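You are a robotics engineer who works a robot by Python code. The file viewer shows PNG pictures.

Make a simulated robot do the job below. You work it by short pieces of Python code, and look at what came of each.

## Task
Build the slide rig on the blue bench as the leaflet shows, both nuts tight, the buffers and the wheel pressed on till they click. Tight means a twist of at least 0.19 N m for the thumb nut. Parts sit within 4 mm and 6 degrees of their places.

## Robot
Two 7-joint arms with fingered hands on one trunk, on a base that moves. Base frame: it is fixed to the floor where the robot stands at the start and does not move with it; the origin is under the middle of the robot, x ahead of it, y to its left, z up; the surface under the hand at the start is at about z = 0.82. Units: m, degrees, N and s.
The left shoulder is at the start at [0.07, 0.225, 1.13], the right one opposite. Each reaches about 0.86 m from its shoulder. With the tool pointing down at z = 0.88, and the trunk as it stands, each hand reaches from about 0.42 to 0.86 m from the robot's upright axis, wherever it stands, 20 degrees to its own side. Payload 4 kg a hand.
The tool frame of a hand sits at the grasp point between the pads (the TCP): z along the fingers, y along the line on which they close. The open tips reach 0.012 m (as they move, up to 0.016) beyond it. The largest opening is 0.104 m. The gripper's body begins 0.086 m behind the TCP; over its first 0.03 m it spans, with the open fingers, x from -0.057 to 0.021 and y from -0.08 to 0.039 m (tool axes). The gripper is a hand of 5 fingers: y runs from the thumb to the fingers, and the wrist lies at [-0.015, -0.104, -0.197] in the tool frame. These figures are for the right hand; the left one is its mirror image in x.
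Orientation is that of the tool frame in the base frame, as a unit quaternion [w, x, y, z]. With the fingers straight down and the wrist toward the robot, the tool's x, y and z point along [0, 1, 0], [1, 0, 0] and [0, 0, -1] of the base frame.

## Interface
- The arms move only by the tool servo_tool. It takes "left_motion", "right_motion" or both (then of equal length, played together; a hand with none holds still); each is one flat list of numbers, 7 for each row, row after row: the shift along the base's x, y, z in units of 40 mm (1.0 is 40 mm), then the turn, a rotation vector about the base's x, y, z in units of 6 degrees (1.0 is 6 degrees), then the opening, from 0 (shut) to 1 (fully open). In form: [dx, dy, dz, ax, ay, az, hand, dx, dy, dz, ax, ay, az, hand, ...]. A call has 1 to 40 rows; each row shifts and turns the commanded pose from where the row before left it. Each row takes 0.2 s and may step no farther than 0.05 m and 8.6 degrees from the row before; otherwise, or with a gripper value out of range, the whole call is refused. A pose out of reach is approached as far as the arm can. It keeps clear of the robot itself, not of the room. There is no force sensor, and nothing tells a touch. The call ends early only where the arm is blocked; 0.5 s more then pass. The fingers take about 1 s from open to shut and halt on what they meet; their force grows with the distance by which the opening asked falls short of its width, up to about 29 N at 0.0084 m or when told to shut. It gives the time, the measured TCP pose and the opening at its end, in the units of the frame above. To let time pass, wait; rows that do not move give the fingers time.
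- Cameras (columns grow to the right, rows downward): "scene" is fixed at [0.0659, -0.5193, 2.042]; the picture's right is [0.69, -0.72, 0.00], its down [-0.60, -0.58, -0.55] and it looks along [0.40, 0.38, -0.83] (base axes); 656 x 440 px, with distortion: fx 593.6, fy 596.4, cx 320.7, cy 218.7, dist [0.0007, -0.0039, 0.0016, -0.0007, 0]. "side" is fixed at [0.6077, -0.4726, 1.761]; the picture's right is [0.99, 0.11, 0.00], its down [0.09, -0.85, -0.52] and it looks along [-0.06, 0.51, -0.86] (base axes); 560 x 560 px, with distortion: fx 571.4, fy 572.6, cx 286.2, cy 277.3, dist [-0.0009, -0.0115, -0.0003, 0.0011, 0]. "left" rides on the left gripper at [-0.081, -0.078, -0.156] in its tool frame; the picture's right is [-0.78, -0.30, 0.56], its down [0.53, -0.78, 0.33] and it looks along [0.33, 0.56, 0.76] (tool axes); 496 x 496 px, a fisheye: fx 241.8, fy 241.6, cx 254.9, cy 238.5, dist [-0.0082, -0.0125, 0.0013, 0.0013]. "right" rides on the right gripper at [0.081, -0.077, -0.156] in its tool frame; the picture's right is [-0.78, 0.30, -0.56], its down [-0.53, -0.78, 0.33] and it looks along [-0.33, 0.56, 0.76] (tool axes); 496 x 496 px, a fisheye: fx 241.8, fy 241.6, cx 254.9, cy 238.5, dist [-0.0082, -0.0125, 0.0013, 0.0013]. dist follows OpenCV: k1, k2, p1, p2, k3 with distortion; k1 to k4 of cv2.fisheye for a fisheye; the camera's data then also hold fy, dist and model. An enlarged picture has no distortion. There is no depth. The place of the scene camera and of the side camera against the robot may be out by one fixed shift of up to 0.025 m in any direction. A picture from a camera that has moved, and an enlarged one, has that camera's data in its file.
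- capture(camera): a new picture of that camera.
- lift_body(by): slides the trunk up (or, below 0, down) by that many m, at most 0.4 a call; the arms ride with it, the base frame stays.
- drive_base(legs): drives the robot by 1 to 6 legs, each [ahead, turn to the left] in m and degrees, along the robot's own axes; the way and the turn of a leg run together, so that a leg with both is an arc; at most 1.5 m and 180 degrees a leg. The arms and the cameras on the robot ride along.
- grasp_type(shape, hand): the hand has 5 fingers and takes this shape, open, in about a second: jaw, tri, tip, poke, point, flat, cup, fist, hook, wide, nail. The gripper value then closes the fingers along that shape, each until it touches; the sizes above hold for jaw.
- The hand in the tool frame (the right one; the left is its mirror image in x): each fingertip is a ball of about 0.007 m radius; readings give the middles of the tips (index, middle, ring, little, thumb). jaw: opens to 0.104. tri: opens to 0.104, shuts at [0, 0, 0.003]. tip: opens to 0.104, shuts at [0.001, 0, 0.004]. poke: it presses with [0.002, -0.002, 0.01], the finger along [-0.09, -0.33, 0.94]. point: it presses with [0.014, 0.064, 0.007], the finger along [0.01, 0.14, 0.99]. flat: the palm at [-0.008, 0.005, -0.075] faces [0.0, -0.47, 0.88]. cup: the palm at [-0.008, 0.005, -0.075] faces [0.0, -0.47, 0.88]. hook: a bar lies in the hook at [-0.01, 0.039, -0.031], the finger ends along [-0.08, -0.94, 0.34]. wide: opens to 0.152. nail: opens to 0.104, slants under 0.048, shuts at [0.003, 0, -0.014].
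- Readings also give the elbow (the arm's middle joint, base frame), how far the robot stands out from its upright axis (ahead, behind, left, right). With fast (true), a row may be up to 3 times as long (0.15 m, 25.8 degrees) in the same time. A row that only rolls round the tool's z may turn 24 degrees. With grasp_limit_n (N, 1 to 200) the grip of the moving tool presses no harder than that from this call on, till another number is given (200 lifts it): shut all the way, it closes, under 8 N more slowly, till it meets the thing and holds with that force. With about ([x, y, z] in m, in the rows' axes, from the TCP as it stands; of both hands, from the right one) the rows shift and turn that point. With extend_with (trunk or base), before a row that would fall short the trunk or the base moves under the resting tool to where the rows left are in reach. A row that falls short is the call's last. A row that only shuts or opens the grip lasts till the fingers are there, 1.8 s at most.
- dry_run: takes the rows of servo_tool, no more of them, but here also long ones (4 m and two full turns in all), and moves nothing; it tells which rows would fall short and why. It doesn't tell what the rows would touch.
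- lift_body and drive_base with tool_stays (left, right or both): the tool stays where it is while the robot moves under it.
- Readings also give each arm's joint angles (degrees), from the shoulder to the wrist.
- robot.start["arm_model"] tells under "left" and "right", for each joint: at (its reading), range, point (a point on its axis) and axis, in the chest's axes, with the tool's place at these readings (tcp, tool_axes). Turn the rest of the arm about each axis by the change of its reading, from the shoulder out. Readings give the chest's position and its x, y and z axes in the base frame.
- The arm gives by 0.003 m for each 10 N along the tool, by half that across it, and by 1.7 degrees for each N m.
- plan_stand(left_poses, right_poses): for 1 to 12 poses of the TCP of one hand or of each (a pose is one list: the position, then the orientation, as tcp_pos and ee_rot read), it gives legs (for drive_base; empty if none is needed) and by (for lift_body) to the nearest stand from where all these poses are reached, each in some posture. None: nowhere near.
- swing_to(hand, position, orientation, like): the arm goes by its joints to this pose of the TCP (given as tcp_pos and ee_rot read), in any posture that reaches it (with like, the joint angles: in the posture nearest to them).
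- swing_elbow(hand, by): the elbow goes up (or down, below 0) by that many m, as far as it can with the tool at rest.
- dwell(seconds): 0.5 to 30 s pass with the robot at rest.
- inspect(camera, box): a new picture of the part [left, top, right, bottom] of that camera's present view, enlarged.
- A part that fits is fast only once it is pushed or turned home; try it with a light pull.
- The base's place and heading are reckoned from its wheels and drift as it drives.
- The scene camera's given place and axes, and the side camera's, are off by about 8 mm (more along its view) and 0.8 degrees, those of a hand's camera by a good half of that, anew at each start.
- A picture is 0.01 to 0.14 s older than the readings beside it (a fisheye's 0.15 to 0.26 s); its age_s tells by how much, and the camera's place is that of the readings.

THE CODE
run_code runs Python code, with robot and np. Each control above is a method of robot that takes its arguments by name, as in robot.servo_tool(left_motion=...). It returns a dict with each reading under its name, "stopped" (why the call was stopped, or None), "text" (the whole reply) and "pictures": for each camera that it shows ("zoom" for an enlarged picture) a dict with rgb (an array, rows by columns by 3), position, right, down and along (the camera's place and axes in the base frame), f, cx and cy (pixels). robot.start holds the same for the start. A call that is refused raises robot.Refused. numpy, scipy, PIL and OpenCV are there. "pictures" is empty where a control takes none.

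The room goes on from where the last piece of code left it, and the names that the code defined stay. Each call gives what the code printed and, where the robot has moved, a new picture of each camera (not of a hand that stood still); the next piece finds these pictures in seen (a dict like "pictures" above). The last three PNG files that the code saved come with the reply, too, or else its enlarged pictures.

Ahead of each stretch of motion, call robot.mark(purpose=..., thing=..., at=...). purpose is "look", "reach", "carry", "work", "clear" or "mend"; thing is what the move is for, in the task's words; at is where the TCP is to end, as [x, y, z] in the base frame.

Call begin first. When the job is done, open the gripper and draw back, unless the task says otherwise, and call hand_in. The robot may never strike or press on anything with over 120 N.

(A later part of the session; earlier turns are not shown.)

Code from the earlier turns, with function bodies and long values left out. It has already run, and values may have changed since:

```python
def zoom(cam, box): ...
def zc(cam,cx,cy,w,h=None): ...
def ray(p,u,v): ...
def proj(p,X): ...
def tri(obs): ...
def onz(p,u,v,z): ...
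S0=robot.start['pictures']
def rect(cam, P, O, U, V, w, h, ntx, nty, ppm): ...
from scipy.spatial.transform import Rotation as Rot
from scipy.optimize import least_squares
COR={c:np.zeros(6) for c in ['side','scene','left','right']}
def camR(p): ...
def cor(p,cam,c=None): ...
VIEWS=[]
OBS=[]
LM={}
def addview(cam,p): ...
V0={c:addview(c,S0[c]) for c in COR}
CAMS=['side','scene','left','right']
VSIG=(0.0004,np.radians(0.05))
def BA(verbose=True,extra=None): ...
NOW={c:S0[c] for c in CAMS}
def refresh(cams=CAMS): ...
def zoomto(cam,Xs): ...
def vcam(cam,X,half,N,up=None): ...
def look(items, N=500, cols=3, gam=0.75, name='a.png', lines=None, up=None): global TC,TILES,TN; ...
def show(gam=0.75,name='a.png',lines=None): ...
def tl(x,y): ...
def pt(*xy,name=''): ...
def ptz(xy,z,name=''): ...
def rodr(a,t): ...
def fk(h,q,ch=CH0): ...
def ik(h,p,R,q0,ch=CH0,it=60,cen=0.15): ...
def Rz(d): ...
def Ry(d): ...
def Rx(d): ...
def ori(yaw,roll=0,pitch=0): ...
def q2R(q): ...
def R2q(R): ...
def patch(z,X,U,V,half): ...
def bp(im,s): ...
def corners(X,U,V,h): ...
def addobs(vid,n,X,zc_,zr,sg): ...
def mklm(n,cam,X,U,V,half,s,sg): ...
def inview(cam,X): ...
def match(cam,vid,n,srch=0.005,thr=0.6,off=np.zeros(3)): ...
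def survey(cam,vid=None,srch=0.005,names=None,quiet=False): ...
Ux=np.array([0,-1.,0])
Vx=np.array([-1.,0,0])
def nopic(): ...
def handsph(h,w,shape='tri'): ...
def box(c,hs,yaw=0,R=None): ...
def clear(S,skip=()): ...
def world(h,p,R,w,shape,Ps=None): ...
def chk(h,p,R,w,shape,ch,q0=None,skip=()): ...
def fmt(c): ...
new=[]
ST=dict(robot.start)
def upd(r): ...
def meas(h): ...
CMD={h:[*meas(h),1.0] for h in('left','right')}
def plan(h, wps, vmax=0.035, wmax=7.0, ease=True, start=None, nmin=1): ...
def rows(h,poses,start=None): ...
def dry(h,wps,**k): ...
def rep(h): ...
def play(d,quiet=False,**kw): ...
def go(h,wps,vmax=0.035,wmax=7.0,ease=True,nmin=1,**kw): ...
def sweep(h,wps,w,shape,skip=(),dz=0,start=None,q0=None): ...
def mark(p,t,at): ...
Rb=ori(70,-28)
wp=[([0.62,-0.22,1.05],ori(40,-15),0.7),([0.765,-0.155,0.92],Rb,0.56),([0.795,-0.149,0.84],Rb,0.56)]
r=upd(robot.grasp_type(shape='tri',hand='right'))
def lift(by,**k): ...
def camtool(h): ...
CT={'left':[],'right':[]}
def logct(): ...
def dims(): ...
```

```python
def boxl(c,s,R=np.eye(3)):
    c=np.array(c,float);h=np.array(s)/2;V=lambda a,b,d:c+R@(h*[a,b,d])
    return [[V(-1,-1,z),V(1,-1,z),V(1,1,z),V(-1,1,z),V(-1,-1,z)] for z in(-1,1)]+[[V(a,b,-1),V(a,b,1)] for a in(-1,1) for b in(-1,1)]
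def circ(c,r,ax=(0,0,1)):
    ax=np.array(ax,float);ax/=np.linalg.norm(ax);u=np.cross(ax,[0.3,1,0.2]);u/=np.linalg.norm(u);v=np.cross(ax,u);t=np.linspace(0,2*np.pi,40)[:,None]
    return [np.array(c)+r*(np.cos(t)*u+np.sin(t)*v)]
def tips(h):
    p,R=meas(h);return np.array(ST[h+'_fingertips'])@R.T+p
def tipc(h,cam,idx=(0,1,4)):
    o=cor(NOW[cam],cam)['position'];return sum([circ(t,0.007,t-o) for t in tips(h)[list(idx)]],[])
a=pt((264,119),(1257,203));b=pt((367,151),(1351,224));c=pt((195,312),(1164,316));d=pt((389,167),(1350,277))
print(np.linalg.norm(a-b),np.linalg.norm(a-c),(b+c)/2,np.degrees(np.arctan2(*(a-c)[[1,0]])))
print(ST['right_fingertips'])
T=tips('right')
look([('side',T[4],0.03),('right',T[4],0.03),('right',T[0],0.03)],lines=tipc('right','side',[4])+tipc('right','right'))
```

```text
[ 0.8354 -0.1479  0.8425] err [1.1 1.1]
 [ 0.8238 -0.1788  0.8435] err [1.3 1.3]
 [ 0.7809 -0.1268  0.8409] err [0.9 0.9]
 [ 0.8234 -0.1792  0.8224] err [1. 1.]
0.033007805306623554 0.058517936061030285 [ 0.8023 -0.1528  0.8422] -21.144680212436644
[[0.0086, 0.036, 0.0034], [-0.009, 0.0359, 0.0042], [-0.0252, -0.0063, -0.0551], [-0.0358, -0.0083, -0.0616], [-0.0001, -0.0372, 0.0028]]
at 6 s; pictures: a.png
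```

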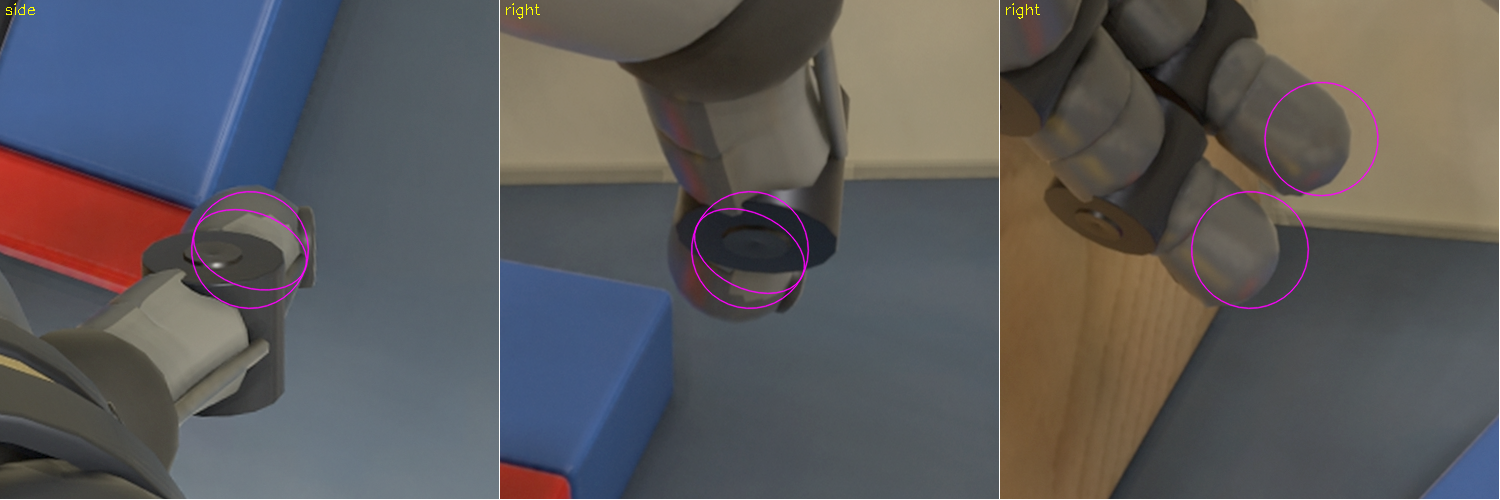

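```python
def BA(verbose=True):
    cnt={}
    for o in OBS: cnt[o[1]]=cnt.get(o[1],0)+1
    names=[n for n in LM if cnt.get(n,0)>=2 or ('prior' in LM[n] and n in cnt)];ni={n:i for i,n in enumerate(names)}
    ob=[o for o in OBS if o[1] in ni]
    vi=np.array([o[0] for o in ob]);li=np.array([ni[o[1]] for o in ob]);D=np.array([o[2] for o in ob]);sg=np.array([o[3] for o in ob])
    nv=len(VIEWS);ci=np.array([CAMS.index(v['cam']) for v in VIEWS]);VP=np.array([v['pos'] for v in VIEWS]);VR=np.array([v['R'] for v in VIEWS])
    E1=np.cross(D,[0,1.,0]);E1/=np.linalg.norm(E1,axis=1)[:,None];E2=np.cross(D,E1)
    cs=np.array([[.017]*3+[.014]*3]*2+[[.004]*3+[.008]*3]*2)
    vs=np.array([([VSIG[0]]*3+[VSIG[1]]*3) if v['cam'] in('left','right') else [1e-6]*6 for v in VIEWS])*np.array([v.get('loose',1) for v in VIEWS])[:,None]
    x0=np.concatenate([(np.array([COR[c] for c in CAMS])/cs).ravel(),(np.array([v.get('d',np.zeros(6)) for v in VIEWS])/vs).ravel(),np.array([LM[n]['X'] for n in names]).ravel()*1000])
    def un(x): return x[:24].reshape(4,6)*cs,x[24:24+6*nv].reshape(nv,6)*vs,x[24+6*nv:].reshape(-1,3)/1000
    def res(x):
        C,Dv,X=un(x);c=C[ci]+Dv
        P=VP+np.einsum('nij,nj->ni',VR,c[:,:3]);R=VR@Rot.from_rotvec(c[:,3:]).as_matrix()
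        q=np.einsum('nji,nj->ni',R[vi],X[li]-P[vi])
        return np.stack([(q*E1).sum(1)/sg,(q*E2).sum(1)/sg],1)
    x=x0.copy();N=len(x);npz=24+6*nv;no=len(ob);rw=np.arange(no)
    pr=np.r_[np.ones(npz),np.zeros(N-npz)];xp=np.zeros(N)
    for n in names:
        if 'prior' in LM[n]: k=npz+3*ni[n];pr[k:k+3]=1/(LM[n]['prior'][1]*1000)**2;xp[k:k+3]=LM[n]['prior'][0]*1000
    for it in range(7):
        r=res(x);w=1/np.sqrt(1+(r**2).sum(1)/4);J=np.zeros((no,2,N))
        for k in range(6):
            y=x.copy();y[k:24:6]+=1e-3;J[rw,:,ci[vi]*6+k]=(res(y)-r)/1e-3
            y=x.copy();y[24+k:npz:6]+=1e-2;J[rw,:,24+vi*6+k]=(res(y)-r)/1e-2
        for k in range(3):
            y=x.copy();y[npz+k::3]+=1e-3;J[rw,:,npz+li*3+k]=(res(y)-r)/1e-3
        J=(J*w[:,None,None]).reshape(-1,N);rr=(r*w[:,None]).ravel()
        H=J.T@J+np.diag(pr+1e-6);g=J.T@rr+pr*(x-xp);x-=np.linalg.solve(H,g)
    C,Dv,X=un(x);r=res(x);sd=np.sqrt(np.diag(np.linalg.inv(H)))
    for i,c in enumerate(CAMS): COR[c]=C[i]
    for i,v in enumerate(VIEWS): v['d']=Dv[i]
    for n in names: LM[n]['X']=X[ni[n]]
    e=np.linalg.norm(r,axis=1)*sg*1000
    if verbose:
        print('obs',no,'med',np.median(e).round(2),'>1mm:',[(o[0],o[1],round(x,1)) for o,x in zip(ob,e) if x>1][-6:])
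        for c in CAMS[2:]: i=CAMS.index(c);print(c,(C[i,:3]*1000).round(1),np.degrees(C[i,3:]).round(2),'sd',(sd[i*6:i*6+3]*cs[i,:3]*1000).round(1),end=' | ')
        k=npz+3*ni['sFR'];print('sFR',LM['sFR']['X'],'sd',sd[k:k+3].round(1))
    return ob,e
VSIG=(0.0005,np.radians(0.05))
def click(vid,n,xy,sg=0.0006):
    t,u,v=tl(*xy);o,d=ray(t,u,v);Rc=camR(cor(t['raw'],t['cam'],t['c0']));OBS.append((vid,n,Rc.T@d,sg))
def mount(h): return np.mean([c[0] for c in CT[h]],0),Rot.from_matrix([c[1] for c in CT[h]]).mean().as_matrix()
def tipobs(h,i,xy):
    t=tl(*xy)[0];cam=t['cam'];n=f'tip{len(LM)}';ft=np.array(ST[h+'_fingertips'][i])
    if cam==h:
        tm,Rm=mount(h);X=NOW[h]['position']+camR(NOW[h])@Rm.T@(ft-tm);vid=addview(h,NOW[h]);VIEWS[vid]['loose']=0.01
    else: X=tips(h)[i];vid=V0[cam]
    LM[n]=dict(X=X.copy(),prior=(X.copy(),0.0008));click(vid,n,xy,0.0008)
tipobs('right',4,(250,243));tipobs('right',4,(733,258));tipobs('right',0,(1224,252));tipobs('right',1,(1296,140))
ob,e=BA();dims()
look([('right',LM[n]['X'],0.016) for n in['nutA','buf1','nutB','plF']],N=300,cols=4)
```

```text
obs 175 med 0.09 >1mm: [(1, 'buf1', np.float64(1.1))]
left [-3.  -0.1 -4.3] [ 0.01  0.19 -0.27] sd [1.7 1.7 1.4] | right [1.2 4.3 8.3] [-0.22  0.3   0.3 ] sd [0.9 0.9 1.6] | sFR [ 0.5799 -0.1192  0.8687] sd [1. 1. 2.]
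board 0.3007 0.301 0.2798 0.2805 sock 0.2248 0.2127 z [np.float64(0.8406), np.float64(0.8404), np.float64(0.8403), np.float64(0.8398)] c [ 0.476  -0.004   0.8403]
at 6 s; pictures: a.png
```

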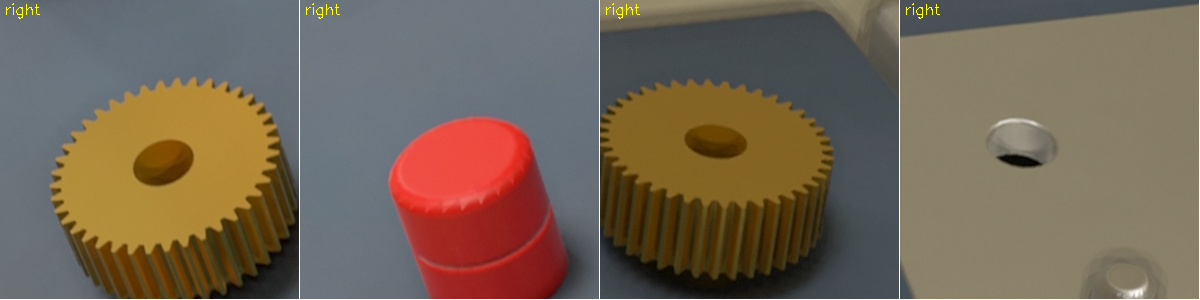

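```python
click(6,'nutA',(163,162),0.0004);click(6,'buf1',(460,158));click(6,'nutB',(716,141),0.0004);click(6,'plF',(1021,142),0.0004)
ob,e=BA();dims();print([ (v['cam'],(v['d'][:3]*1000).round(1)) for v in VIEWS[2:]])
look([(c,[0.80,-0.153,0.835],0.045) for c in ['side','right']],lines=boxl([0.8023,-0.1528,0.833],[0.06,0.033,0.022],Rz(-20.5)))
```

```text
obs 179 med 0.1 >1mm: [(6, 'nutB', np.float64(2.0)), (6, 'plF', np.float64(1.4))]
left [-4.4  0.8 -4.9] [-0.02  0.18 -0.26] sd [1.4 1.6 1.3] | right [1.3 3.8 7.1] [-0.31  0.26  0.3 ] sd [0.8 0.9 1.3] | sFR [ 0.5798 -0.1186  0.8677] sd [1.  0.8 1.7]
board 0.3021 0.3024 0.2811 0.2818 sock 0.2258 0.2137 z [np.float64(0.8395), np.float64(0.8392), np.float64(0.8394), np.float64(0.8387)] c [ 0.4754 -0.0029  0.8392]
[('left', array([ 0.6,  0.5, -0.3])), ('right', array([0.2, 0.2, 0.2])), ('right', array([-0.3, -0.5,  0.2])), ('left', array([-0.6, -0.5,  0.3])), ('right', array([ 0.1,  0.1, -0.3])), ('right', array([ 0., -0.,  0.])), ('right', array([-0.,  0.,  0.])), ('right', array([-0.,  0., -0.]))]
at 6 s; pictures: a.png
```

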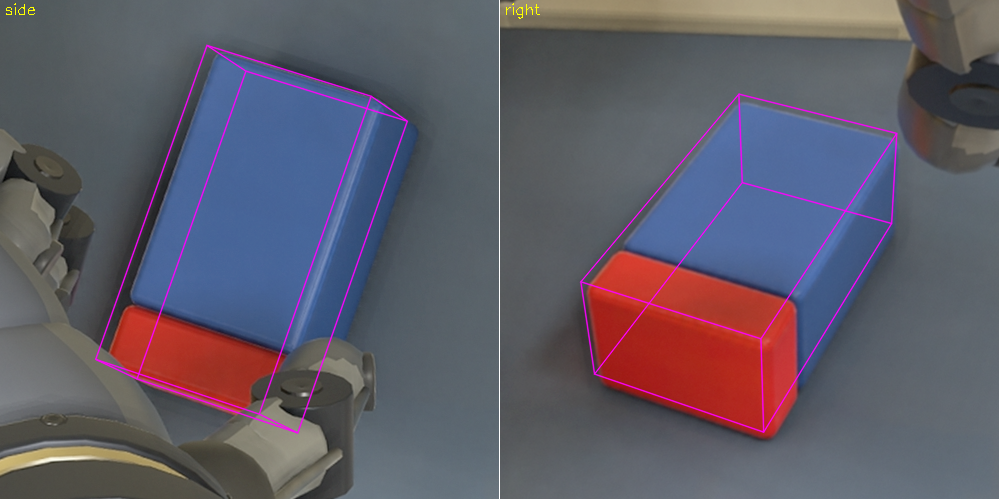

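```python
ZB=0.821
cb=np.array([0.8018,-0.1540,0.8315]);ub=Rz(-20.3)[:,0];Rb=ori(69.7,-28)
pg=np.array([*(cb+0.003*ub)[:2],0.8368])
go('right',[(pg+[-0.002,0,0.025],Rb,0.52),(pg,Rb,0.52)],vmax=0.02)
go('right',[(None,None,0.24)]);print(ST['right_fingertips'])
HELD={}
def hold(h,c,R): 
    p,Rt=CMD[h][:2];HELD[h]=(Rt.T@(np.array(c)-p),Rt.T@R)
def held(h):
    p,Rt=CMD[h][:2];return p+Rt@HELD[h][0],Rt@HELD[h][1]
def tcpfor(h,c,R):
    Rt=R@HELD[h][1].T;return np.array(c)-Rt@HELD[h][0],Rt
hold('right',cb,Rz(-20.3))
refresh(['right','side'])
look([(c,cb,0.045) for c in ['side','right']],lines=boxl(cb,[0.06,0.033,0.022],Rz(-20.3)))
BY=np.degrees(np.arctan2(*(LM['bFL']['X']+LM['bFR']['X']-LM['bNL']['X']-LM['bNR']['X'])[[1,0]]));BY2=np.degrees(np.arctan2(*(LM['bFL']['X']-LM['bFR']['X']+LM['bNL']['X']-LM['bNR']['X'])[[1,0]]))-90;print(BY,BY2)
pt_,Rt_=tcpfor('right',[0.421,0.039,0.885],Rz(88.6))
wp=[(pg+[-0.005,0,0.05],None,None),([0.74,-0.17,0.93],ori(80,-28),None),([0.56,-0.09,0.96],ori(135,-28),None),(pt_+[0.01,-0.01,0.04],Rt_,None),(pt_,Rt_,None)]
dry('right',wp);sweep('right',wp,0.033,'tri',skip=['bench'])
```

```text
t=7.8 right tcp [ 0.8041 -0.1521  0.8508] err mm [-0.5  2.9 14. ] rot [-1.2 -0.9 -0.3] w 0.0556 q [ 77  13 -58  33  78 -53 -70] chest z 1.0788
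t=9.5 right tcp [ 0.8054 -0.147   0.8497] err mm [ 0.8  8.  12.9] rot [-0.2 -1.2  0.2] w 0.0218 q [ 77  13 -58  33  79 -52 -71] chest z 1.079
[[0.009, 0.0193, 0.0038], [-0.0091, 0.0196, 0.0044], [-0.025, -0.0078, -0.0559], [-0.0364, -0.0085, -0.0624], [-0.0087, -0.0171, 0.0011]]
-1.469686288325683 -1.480611948522963
9 every row is in reach
right fingertips at the last pose, as now bent (base frame): [[0.401, 0.036, 0.883], [0.403, 0.052, 0.891], [0.429, 0.038, 0.951], [0.429, 0.044, 0.962], [0.448, 0.047, 0.889]]
sweep right clear (0.0188, 'leaf', 10, 6) margin 21 err 0.0 q [  77.   18.  -74.   87.  122.  -92. -117.]
at 10 s; pictures: scene, right, left, side, a.png
```

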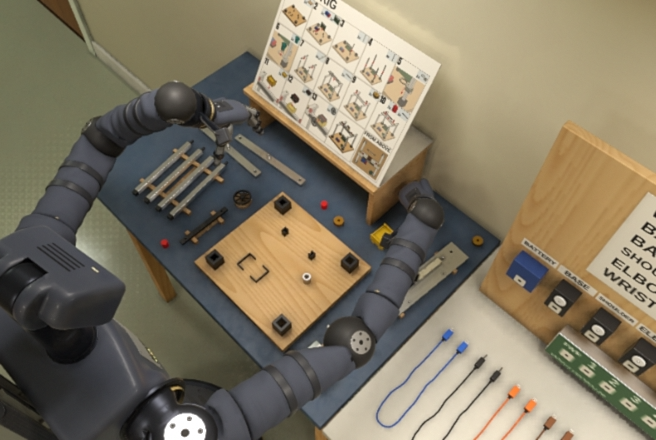

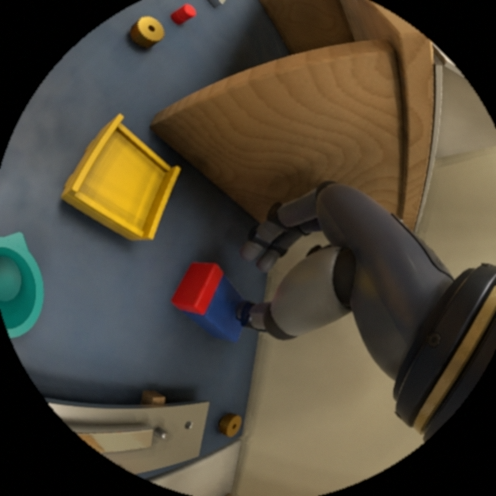

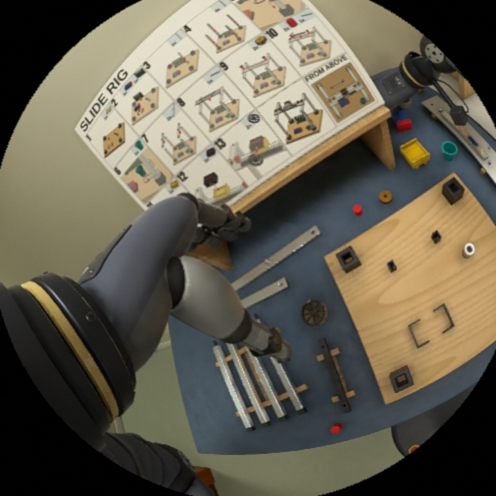

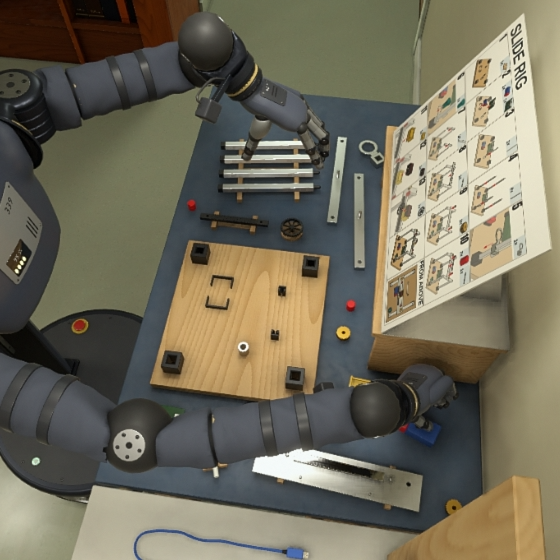

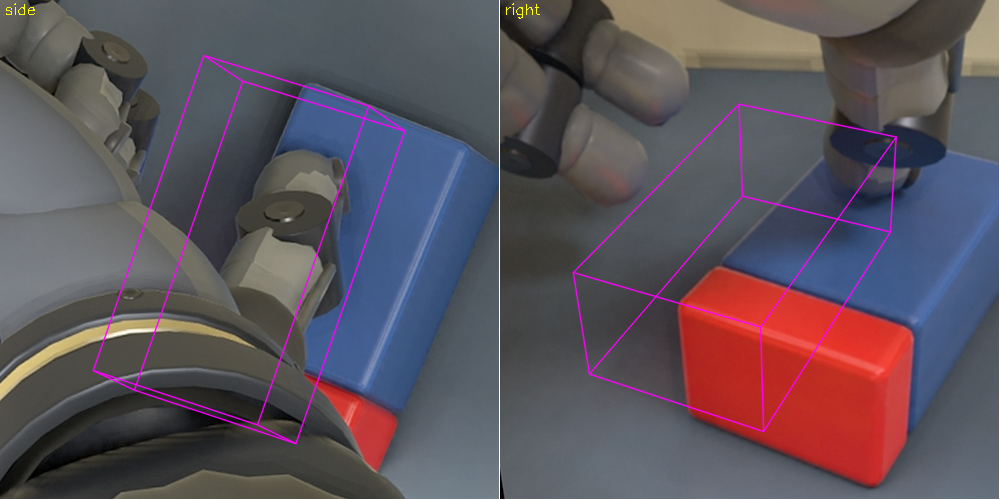

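```python
mark('mend','battery',[0.80,-0.168,0.872])
go('right',[(pg+[0,0.003,0.024],None,0.24),(pg+[-0.004,-0.012,0.036],None,0.6)],vmax=0.015)
refresh(['right','side']);print(ST['right_fingertips'])
look([(c,[0.8,-0.175,0.835],0.05) for c in ['side','right']])
```

```text
t=11.5 right tcp [ 0.8028 -0.1667  0.8718] err mm [ 2.2  0.3 -1. ] rot [-0.1  0.  -0. ] w 0.0635 q [ 78  16 -57  36  79 -56 -69] chest z 1.079
[[0.0091, 0.0378, 0.004], [-0.0092, 0.0375, 0.0036], [-0.0254, -0.0068, -0.0549], [-0.0364, -0.0085, -0.0624], [0.0012, -0.0402, 0.0026]]
at 12 s; pictures: scene, right, left, side, a.png
```

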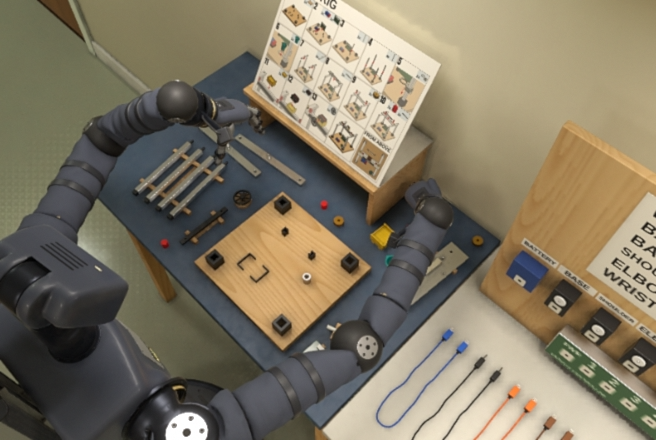

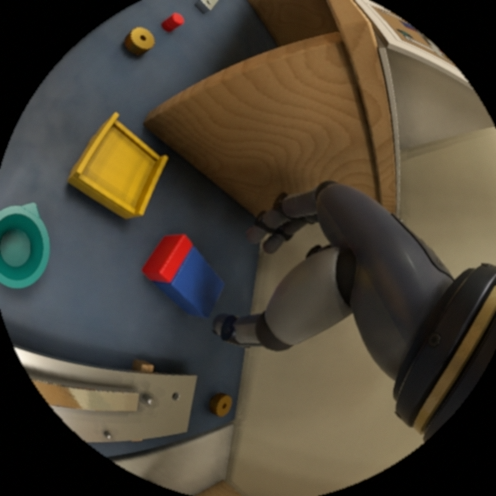

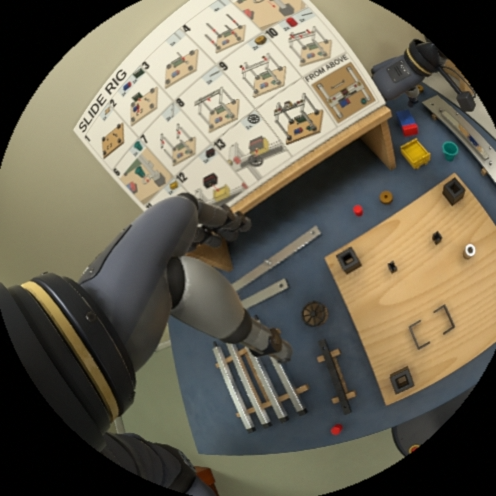

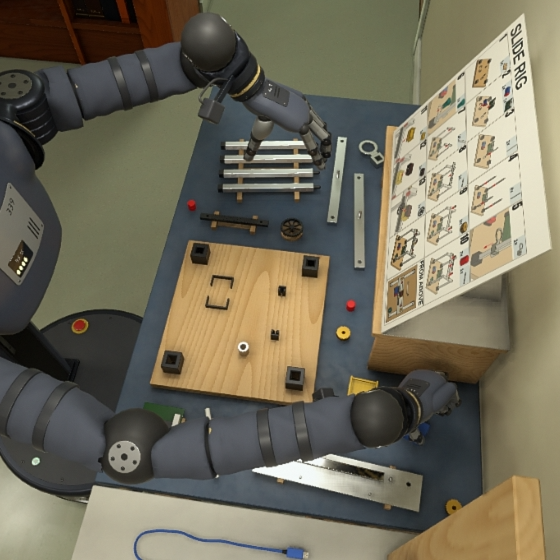

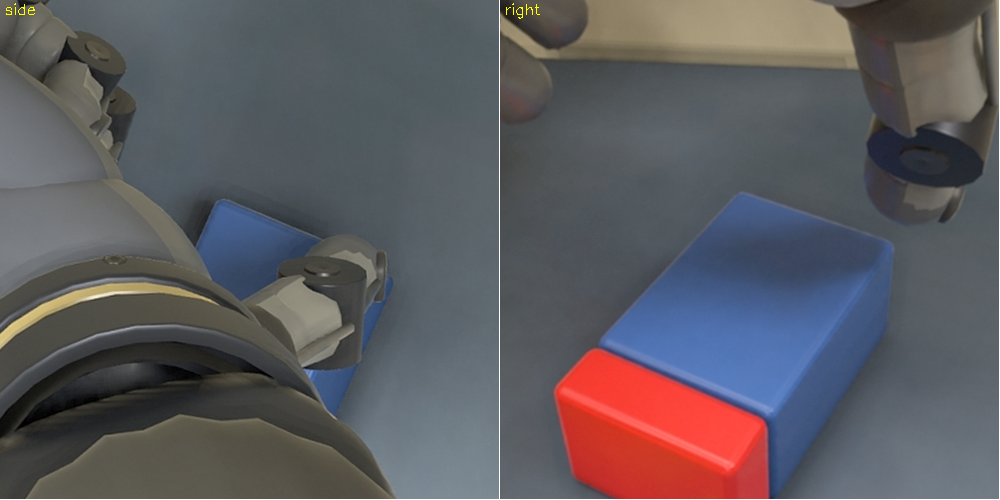

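```python
a=pt((218,198),(740,190));z=a[2]
b=ptz((895,241),z);c=ptz((553,391),z);d=ptz((733,477),z)
print((a+b+c+d)/4,np.linalg.norm(a-b),np.linalg.norm(a-c),np.degrees(np.arctan2(*(a+b-c-d)[[1,0]])))
cb=(a+b+c+d)/4-[0,0,0.011];yb=np.degrees(np.arctan2(*(a+b-c-d)[[1,0]]))
look([(c,cb,0.045) for c in ['side','right','left']],N=400,lines=boxl(cb,[0.06,0.033,0.022],Rz(yb)))
```

```text
[ 0.8089 -0.1719  0.8434] err [0.8 0.8]
 [ 0.7943 -0.2031  0.8434]
 [ 0.7538 -0.1468  0.8434]
 [ 0.7388 -0.1776  0.8434]
[ 0.774  -0.1748  0.8434] 0.03455484598820687 0.060525940084657184 -24.593833024725402
at 12 s; pictures: a.png
```

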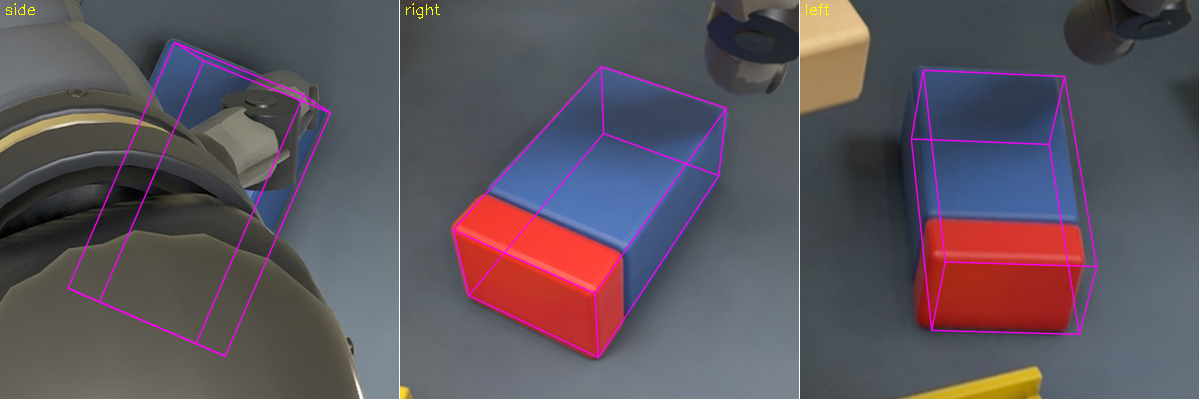

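```python
def perr(h): return meas(h)[0]-CMD[h][0]
def okay(h,tol=0.0045):
    e=perr(h)
    if np.linalg.norm(e)>tol: raise RuntimeError(f'{h} off by {e}')
cb=np.array([0.7745,-0.1742,0.832]);ub=Rz(yb)[:,0];Rb=ori(yb+90,-28);pg=np.array([*(cb+0.003*ub)[:2],0.8378])-[0.001,0.001,0]
mark('mend','battery',pg)
go('right',[(pg+[0,0,0.028],Rb,0.6),(pg,Rb,0.6)],vmax=0.015);okay('right')
go('right',[(None,None,0.24)]);print(ST['right_fingertips'])
hold('right',cb,Rz(yb))
refresh(['right','side','left'])
look([(c,cb,0.045) for c in ['right','left']],lines=boxl(cb,[0.06,0.033,0.022],Rz(yb)))
```

```text
t=13.0 right tcp [ 0.778  -0.1762  0.8376] err mm [ 1.8  0.2 -0.2] rot [-0.2 -0.1 -0.1] w 0.0627 q [ 73  23 -62  51  74 -52 -55] chest z 1.0794
t=14.3 right tcp [ 0.7783 -0.1762  0.8371] err mm [ 2.1  0.2 -0.7] rot [-0.3 -0.1  0. ] w 0.028 q [ 73  23 -62  51  74 -52 -56] chest z 1.0794
[[0.0089, 0.0205, 0.0039], [-0.0096, 0.0203, 0.0031], [-0.0246, -0.0072, -0.0591], [-0.0359, -0.0068, -0.0654], [0.001, -0.0234, 0.0027]]
at 14 s; pictures: scene, right, side, a.png
```

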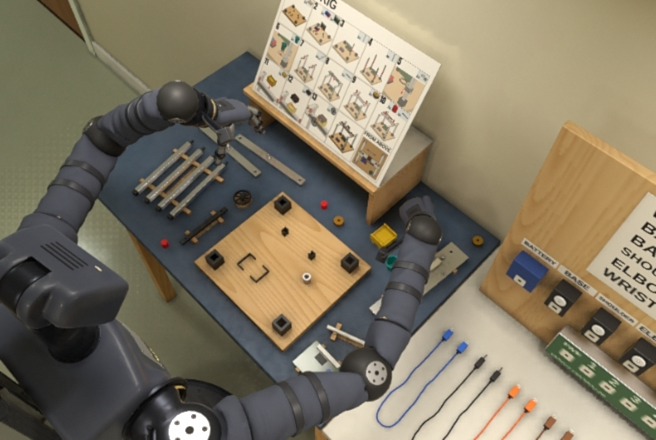

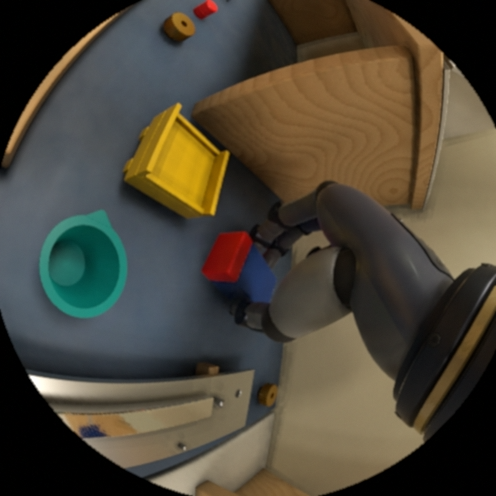

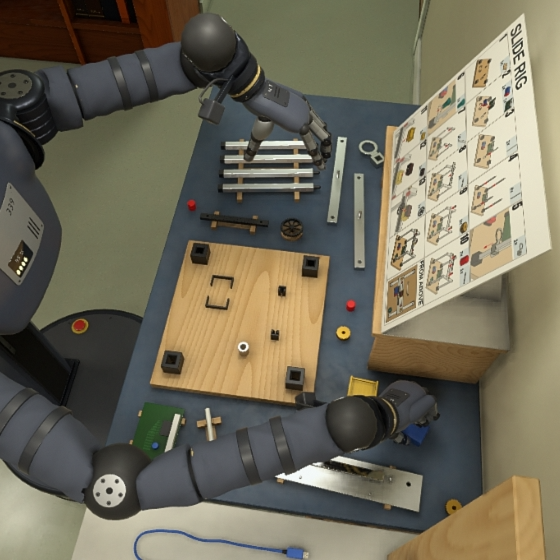

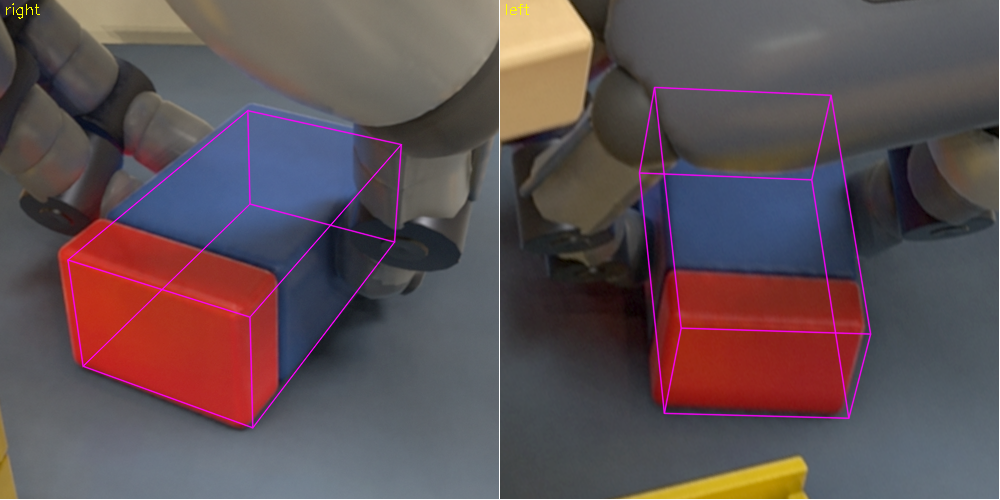

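```python
pt_,Rt_=tcpfor('right',[0.421,0.039,0.872],Rz(88.5))
mark('carry','battery',pt_-[0,0,0.022])
wp=[(pg+[-0.003,0,0.04],None,None),([0.73,-0.175,0.93],ori(78,-28),None),([0.56,-0.09,0.955],ori(130,-28),None),(pt_+[0.01,-0.01,0.04],Rt_,None),(pt_,Rt_,None)]
sweep('right',wp,0.033,'tri',skip=['bench'])
go('right',wp,wmax=7.5)
refresh();logct()
survey('right',srch=0.006,quiet=True);survey('left',quiet=True);ob,e=BA();dims()
c,R=held('right')
look([(cm,[0.421,0.039,0.86],0.05) for cm in ['side','right','left']],lines=boxl(c,[0.06,0.033,0.022],R)+boxl([0.421,0.039,0.843],[0.0674,0.0408,0.008],Rz(88.5)))
```

```text
sweep right clear (0.0203, 'board', 0, 17) margin 21 err 0.0 q [  76.   18.  -74.   87.  120.  -91. -118.]
t=18.7 right tcp [0.4228 0.0424 0.8768] err mm [ 0.4  0.9 -1. ] rot [ 0.4  0.1 -0.1] w 0.0273 q [  67   15  -62   88  112  -99 -114] chest z 1.0794
right 10 matched 4 
left 11 matched 15 
obs 198 med 0.09 >1mm: [(6, 'nutB', np.float64(2.5)), (6, 'plF', np.float64(1.9))]
left [-3.2  1.  -3.6] [-0.    0.12 -0.34] sd [1.  1.1 1. ] | right [1.2 4.1 8.6] [-0.22  0.28  0.24] sd [0.8 0.6 0.7] | sFR [ 0.5809 -0.1188  0.8666] sd [0.6 0.6 1.5]
board 0.302 0.3023 0.281 0.2817 sock 0.2257 0.2136 z [np.float64(0.8384), np.float64(0.8381), np.float64(0.8379), np.float64(0.8374)] c [ 0.4764 -0.0033  0.838 ]
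at 19 s; pictures: scene, right, side, a.png
```

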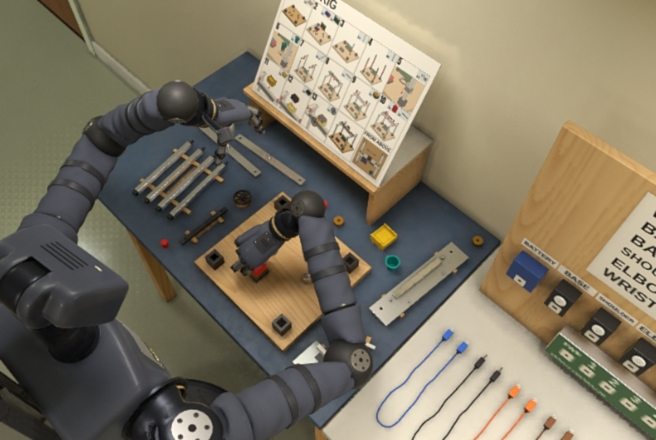

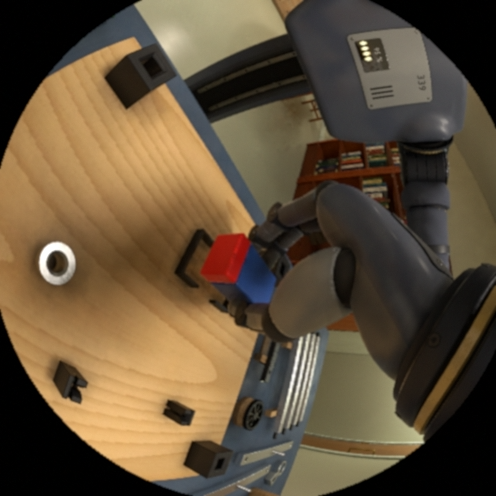

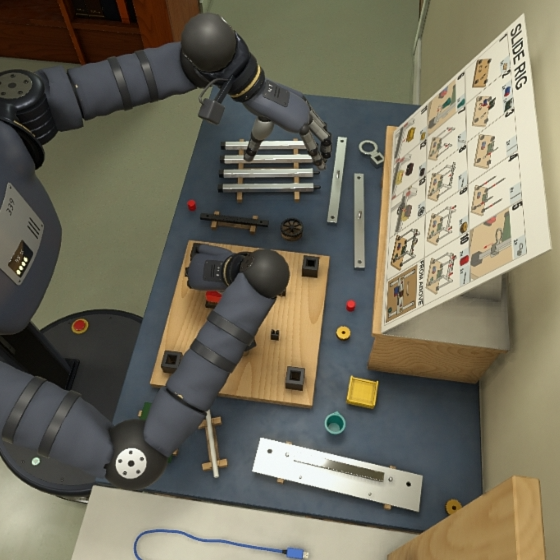

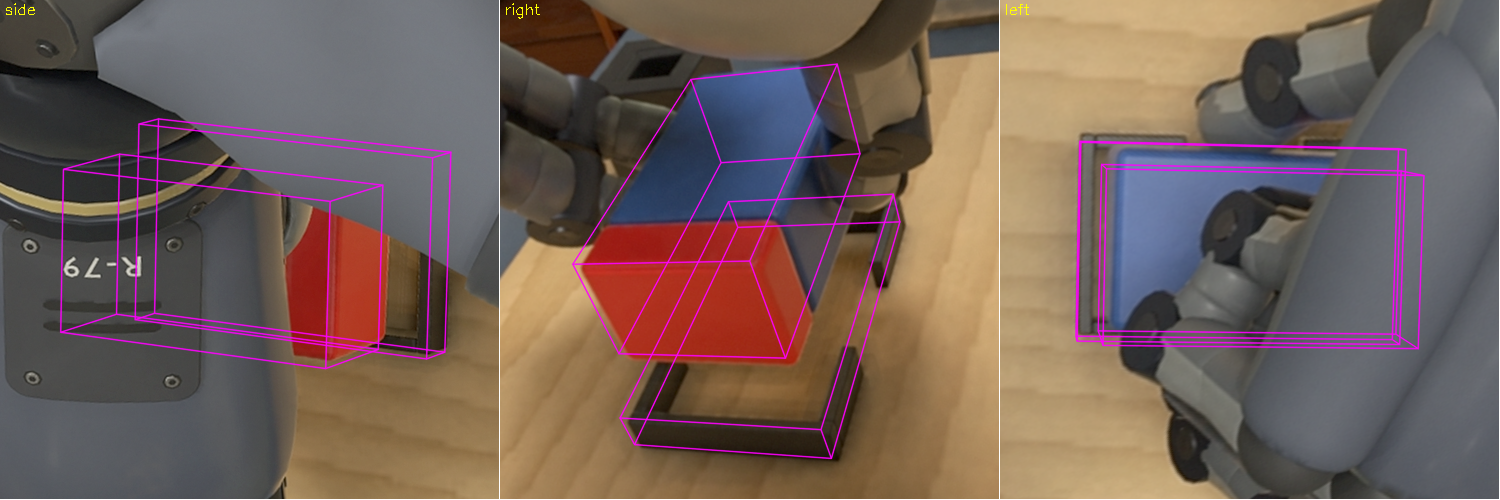

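```python
r=robot.capture(camera='left');print(r['text'][:300]);print(r.keys())
for s in [(0.0005,0.05),(0.0007,0.15),(0.001,0.3)]:
    VSIG=(s[0],np.radians(s[1]));ob,e=BA();dims()
    for i,v in enumerate(VIEWS):
        if v['cam'] in CT and v.get('loose',1)==1: print(i,v['cam'],v['pos'],(v['R']@v['d'][:3]*1000).round(1),np.degrees(v['R']@v['d'][3:]).round(2))
print([(o[0],o[1],round(x,1)) for o,x in zip(ob,e) if x>0.5])
for h in CT: print(h,np.array([c[0] for c in CT[h]])*1000, [np.degrees(Rot.from_matrix(c[1]@mount(h)[1].T).as_rotvec()).round(2) for c in CT[h]])
nopic()
```

```text
taken
dict_keys(['stopped', 'text', 'taken', 'pictures'])
obs 198 med 0.09 >1mm: [(6, 'nutB', np.float64(2.6)), (6, 'plF', np.float64(2.0))]
left [-3.2  1.  -3.6] [-0.    0.13 -0.33] sd [1.  1.1 1. ] | right [1.2 4.1 8.7] [-0.23  0.28  0.24] sd [0.8 0.6 0.7] | sFR [ 0.5808 -0.1188  0.8666] sd [0.6 0.6 1.5]
board 0.302 0.3023 0.281 0.2817 sock 0.2257 0.2136 z [np.float64(0.8384), np.float64(0.8382), np.float64(0.8379), np.float64(0.8374)] c [ 0.4764 -0.0033  0.838 ]
2 left [0.4542 0.0826 1.2841] [-0.6 -0.3 -0. ] [ 0.01  0.04 -0.04]
3 right [ 0.3909 -0.1388  1.2659] [ 0.1 -0.1 -0.1] [-0.01 -0.01  0.02]
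4 right [ 0.4636 -0.1683  1.1294] [ 0.   0.4 -0.3] [0.   0.   0.02]
5 left [0.4525 0.083  1.2328] [0.9 0.3 0.5] [-0.01 -0.07  0.04]
6 right [ 0.6129 -0.1716  0.9935] [-0.2 -0.2  0.2] [ 0.01  0.01 -0.03]
10 right [ 0.4959 -0.1053  0.976 ] [-0.2  0.   0.2] [0.   0.   0.01]
11 left [0.4543 0.0823 1.2343] [-0.3 -0.  -0.4] [-0.    0.03  0.01]
obs 198 med 0.09 >1mm: [(1, 'buf1', np.float64(1.0))]
left [-3.1  1.1 -3.8] [-0.02  0.09 -0.36] sd [1.2 1.3 1.2] | right [1.3 4.1 8.4] [-0.26  0.25  0.29] sd [0.8 0.7 0.9] | sFR [ 0.5808 -0.1187  0.8668] sd [0.7 0.7 1.6]
board 0.3019 0.3022 0.281 0.2816 sock 0.2257 0.2136 z [np.float64(0.8386), np.float64(0.8383), np.float64(0.8381), np.float64(0.8376)] c [ 0.4763 -0.0033  0.8382]
2 left [0.4542 0.0826 1.2841] [-0.6 -0.2  0.1] [ 0.    0.05 -0.04]
3 right [ 0.3909 -0.1388  1.2659] [ 0.2 -0.2 -0.3] [-0.05 -0.05  0.11]
4 right [ 0.4636 -0.1683  1.1294] [ 0.2  0.6 -0.4] [-0.01 -0.04  0.1 ]
5 left [0.4525 0.083  1.2328] [0.8 0.3 0.4] [-0.02 -0.09  0.05]
6 right [ 0.6129 -0.1716  0.9935] [-0.6 -0.3  0.3] [ 0.1   0.12 -0.26]
10 right [ 0.4959 -0.1053  0.976 ] [-0.3  0.1  0.2] [0.04 0.02 0.08]
11 left [0.4543 0.0823 1.2343] [-0.3 -0.1 -0.4] [-0.01  0.03  0.02]
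obs 198 med 0.09 >1mm: [(1, 'buf1', np.float64(1.2))]
left [-2.7  0.8 -3.8] [-0.04  0.08 -0.29] sd [1.4 1.5 1.4] | right [1.5 4.2 8.3] [-0.3   0.19  0.3 ] sd [1.  0.8 1.1] | sFR [ 0.5806 -0.1187  0.8671] sd [0.8 0.9 1.8]
board 0.3015 0.3019 0.2806 0.2813 sock 0.2254 0.2133 z [np.float64(0.8391), np.float64(0.8386), np.float64(0.8387), np.float64(0.838)] c [ 0.4762 -0.0033  0.8386]
2 left [0.4542 0.0826 1.2841] [-0.6 -0.2  0. ] [-0.02  0.05 -0.02]
3 right [ 0.3909 -0.1388  1.2659] [ 0.4 -0.2 -0.6] [-0.04 -0.08  0.1 ]
4 right [ 0.4636 -0.1683  1.1294] [ 0.2  0.6 -0.6] [ 0.02 -0.07  0.12]
5 left [0.4525 0.083  1.2328] [0.9 0.3 0.6] [-0.05 -0.08  0.07]
6 right [ 0.6129 -0.1716  0.9935] [-0.8 -0.2  0.6] [ 0.18  0.21 -0.33]
10 right [ 0.4959 -0.1053  0.976 ] [-0.3  0.1  0.3] [0.1  0.06 0.17]
11 left [0.4543 0.0823 1.2343] [-0.4 -0.1 -0.4] [-0.03  0.02  0.04]
[(1, 'nutA', np.float64(0.6)), (3, 'rodS', np.float64(0.7)), (1, 'buf1', np.float64(1.2)), (0, 'sNL', np.float64(0.6)), (0, 'tip43', np.float64(0.5))]
left [[ -80.6887  -78.8141 -156.    ]
 [ -79.8901  -77.813  -158.    ]
 [ -80.6885  -78.9141 -156.1   ]
 [ -81.6885  -78.9155 -157.1   ]] [array([ 0.03, -0.01,  0.04]), array([-0.04, -0.02, -0.07]), array([ 0.03, -0.  ,  0.05]), array([-0.02,  0.03, -0.03])]
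right [[  81.0186  -78.2998 -156.221 ]
 [  81.9214  -76.8786 -156.4932]
 [  82.6725  -76.2753 -156.1494]
 [  80.8495  -76.8273 -156.7178]] [array([-0.06,  0.02, -0.08]), array([ 0.  , -0.1 ,  0.02]), array([0.04, 0.02, 0.09]), array([ 0.02,  0.05, -0.03])]
at 19 s; pictures: n.png
```

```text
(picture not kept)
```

```python
VSIG=(0.0007,np.radians(0.18));ob,e=BA()
def vdelta(p,cam):
    if cam in('left','right'):
        for v in VIEWS[::-1]:
            if v['cam']==cam and v.get('loose',1)>=1 and np.abs(v['pos']-p['position']).max()<1e-6: return v.get('d',np.zeros(6))
    return np.zeros(6)
def cor(p,cam,c=None):
    c=COR[cam]+vdelta(p,cam) if c is None else c
    R=camR(p); q=dict(p); q['position']=np.array(p['position'])+R@c[:3]; R2=R@Rot.from_rotvec(c[3:]).as_matrix()
    q['right'],q['down'],q['along']=R2.T; return q
_vc=vcam
def vcam(cam,X,half,N,up=None):
    t=_vc(cam,X,half,N,up);t['c0']=COR[cam]+vdelta(NOW[cam],cam);return t
def fit(c,R,obs,sp=0.004,sr=(5,5,5),name=''):
    # obs: (xy, point) or (xy, a, b[, r]) : click on the line a-b (or r off it); model coordinates
    c=np.array(c,float);rs=[ray(*tl(*o[0])) for o in obs]
    def res(x):
        Rr=Rot.from_rotvec(np.radians(x[3:]*sr)).as_matrix()@R;cc=c+x[:3]*sp;out=[]
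        for o,(O,d) in zip(obs,rs):
            a=cc+Rr@np.array(o[1],float)
            if len(o)==2: v=a-O;out+=list((v-d*(v@d))/0.0003)
            else:
                b=cc+Rr@np.array(o[2],float);n=np.cross(b-a,d);n/=np.linalg.norm(n);s=(a-O)@n
                out.append((s if len(o)==3 else abs(s)-o[3])/0.0003)
        return np.r_[out,x]
    s=least_squares(res,np.zeros(6));x=s.x;sd=np.sqrt(np.diag(np.linalg.inv(s.jac.T@s.jac)))
    print(name,'fit',c+x[:3]*sp,'shift',(x[:3]*sp*1000).round(1),'rot',(x[3:]*sr).round(1),'sd',(sd[:3]*sp*1000).round(1),(sd[3:]*sr).round(1),'res',(s.fun[:-6]*0.3).round(1))
    return c+x[:3]*sp,Rot.from_rotvec(np.radians(x[3:]*sr)).as_matrix()@R
look([('right',[0.423,0.02,0.86],0.035),('left',[0.421,0.05,0.86],0.035),('scene',[0.421,0.03,0.86],0.045)],N=520)
```

```text
obs 198 med 0.09 >1mm: [(1, 'buf1', np.float64(1.1))]
left [-3.1  1.  -3.8] [-0.03  0.09 -0.35] sd [1.2 1.3 1.2] | right [1.4 4.1 8.4] [-0.28  0.23  0.29] sd [0.9 0.8 0.9] | sFR [ 0.5808 -0.1187  0.8668] sd [0.7 0.7 1.6]
at 19 s; pictures: a.png
```

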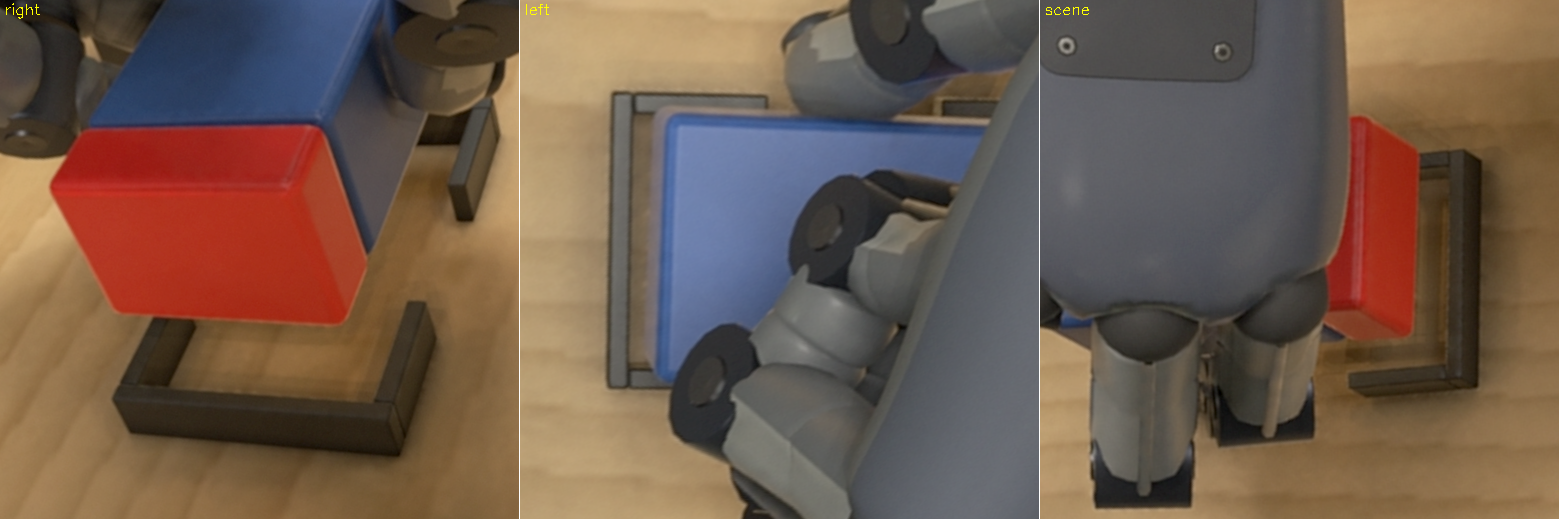

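```python
def edge(h,s,r=0.0):
    # s like 'x-+' : edge along x at y-, z+ ; '-y+' ; '+-z'
    a=[(-(h[i]-r) if ch in'-xyz' else h[i]-r) for i,ch in enumerate(s)];b=[(-(h[i]-r) if ch=='-' else h[i]-r) for i,ch in enumerate(s)]
    return (a,b,r) if r else (a,b)
hb=(0.03,0.017,0.011);E=lambda s:edge(hb,s,0.0015)
c,R=held('right')
c1,R1=fit(c+[0.002,-0.001,0],R,[((140,314),*E('-y-')),((320,324),*E('-y-')),((85,252),*E('-+z')),((356,288),*E('x--')),((400,172),*E('x--')),((68,155),*E('x++')),((125,60),*E('x++')),
 ((700,107),*E('x--')),((960,118),*E('x--')),((651,160),*E('+y-')),((647,330),*E('+y-')),((1418,180),*E('-y-')),((1415,310),*E('-y-')),((1380,339),*E('x+-')),((1393,131),*E('--z'))],name='battery')
hx,hy=0.0337,0.0205
c2,R2=fit([0.421,0.039,0.846],Rz(88.5),[((112,399),(-hx,hy,0)),((389,421),(-hx,-hy,0)),((611,92),(hx,-hy,0)),((607,387),(hx,hy,0)),((1466,150),(-hx,-hy,0)),((1462,377),(-hx,hy,0))],sr=(0.2,0.2,0.5),name='brackets')
show(lines=boxl(c1,np.array(hb)*2,R1)+boxl(c2-[0,0,0.004],[2*hx,2*hy,0.008],R2))
```

```text
battery fit [0.4231 0.037  0.8732] shift [ 0.1 -1.   1.2] rot [ 3.1 -0.7 -1.5] sd [0.2 0.2 0.4] [1.3 1.1 0.4] res [ 0.2  0.  -0.8  0.2  0.2  0.6  0.6  0.2  0.4  0.6 -0.   0.4  0.8  0.5 -0.1]
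brackets fit [0.4219 0.0389 0.846 ] shift [ 0.9 -0.1  0. ] rot [0.  0.  0.1] sd [0.1 0.2 0.3] [0.2 0.2 0.2] res [-0.  -0.2 -0.1 -0.2 -0.1 -0.  -0.  -0.1  0.   0.   0.2 -0.   0.2  0.1  0.1 -0.   0.1  0. ]
at 19 s; pictures: a.png
```

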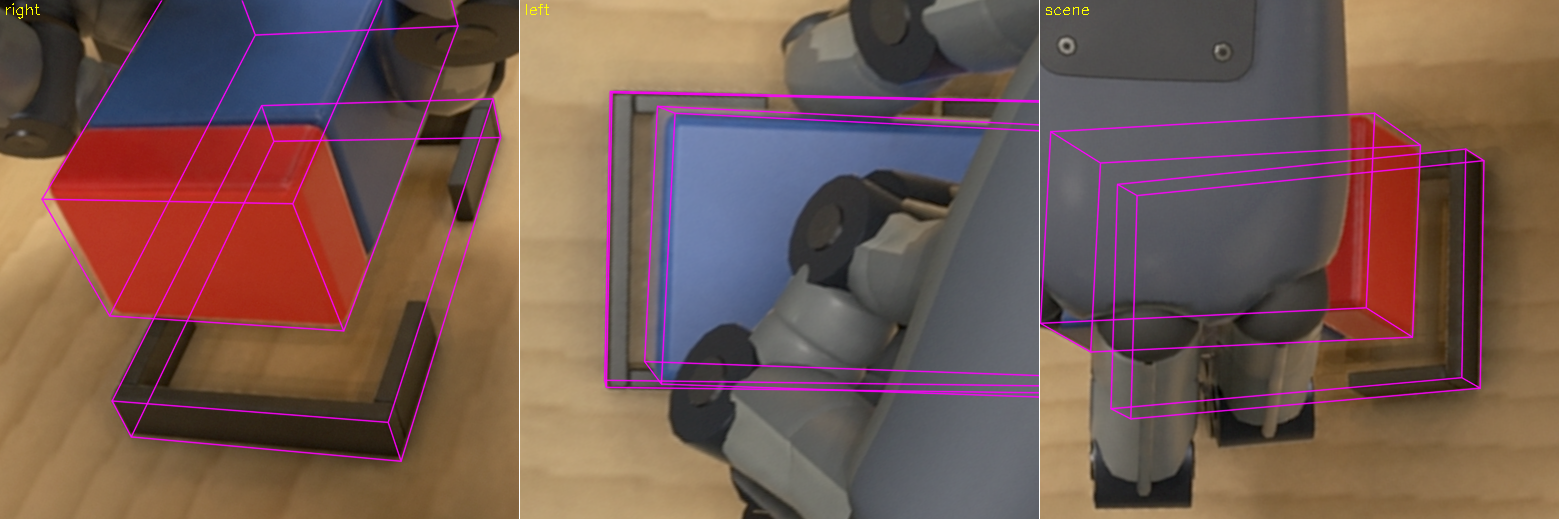

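```python
ZT=0.838;ZB=0.820
hold('right',[0.4231,0.037,0.8728],Rz(87.1))
p1,R1=tcpfor('right',[0.4219,0.0389,0.861],Rz(88.6));p2,_=tcpfor('right',[0.4219,0.0389,0.8492],Rz(88.6))
mark('carry','battery',p2)
go('right',[(p1,R1,None)],vmax=0.012);go('right',[(p2,R1,None)],vmax=0.005);okay('right',0.003)
refresh()
look([('right',[0.423,0.02,0.85],0.035),('left',[0.421,0.05,0.85],0.035)],N=400)
```

```text
t=19.5 right tcp [0.4208 0.0419 0.8637] err mm [-0.3 -1.5 -2.3] rot [ 0.1 -0.1  0.1] w 0.0275 q [  66   15  -63   87  111 -100 -116] chest z 1.0794
t=20.7 right tcp [0.4212 0.0423 0.8581] err mm [ 0.1 -1.1  3.9] rot [ 0.4 -0.2 -0.1] w 0.0291 q [  66   15  -64   86  110  -98 -117] chest z 1.08
Traceback (most recent call last):
  File "code33", line 6, in <module>
    go('right',[(p1,R1,None)],vmax=0.012);go('right',[(p2,R1,None)],vmax=0.005);okay('right',0.003)
                                                                                ~~~~^^^^^^^^^^^^^^^
  File "code28", line 5, in okay
    if np.linalg.norm(e)>tol: raise RuntimeError(f'{h} off by {e}')
                              ^^^^^^^^^^^^^^^^^^^^^^^^^^^^^^^^^^^^^
RuntimeError: right off by [ 0.0001 -0.0011  0.0039]
at 21 s; pictures: scene, right, side
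```

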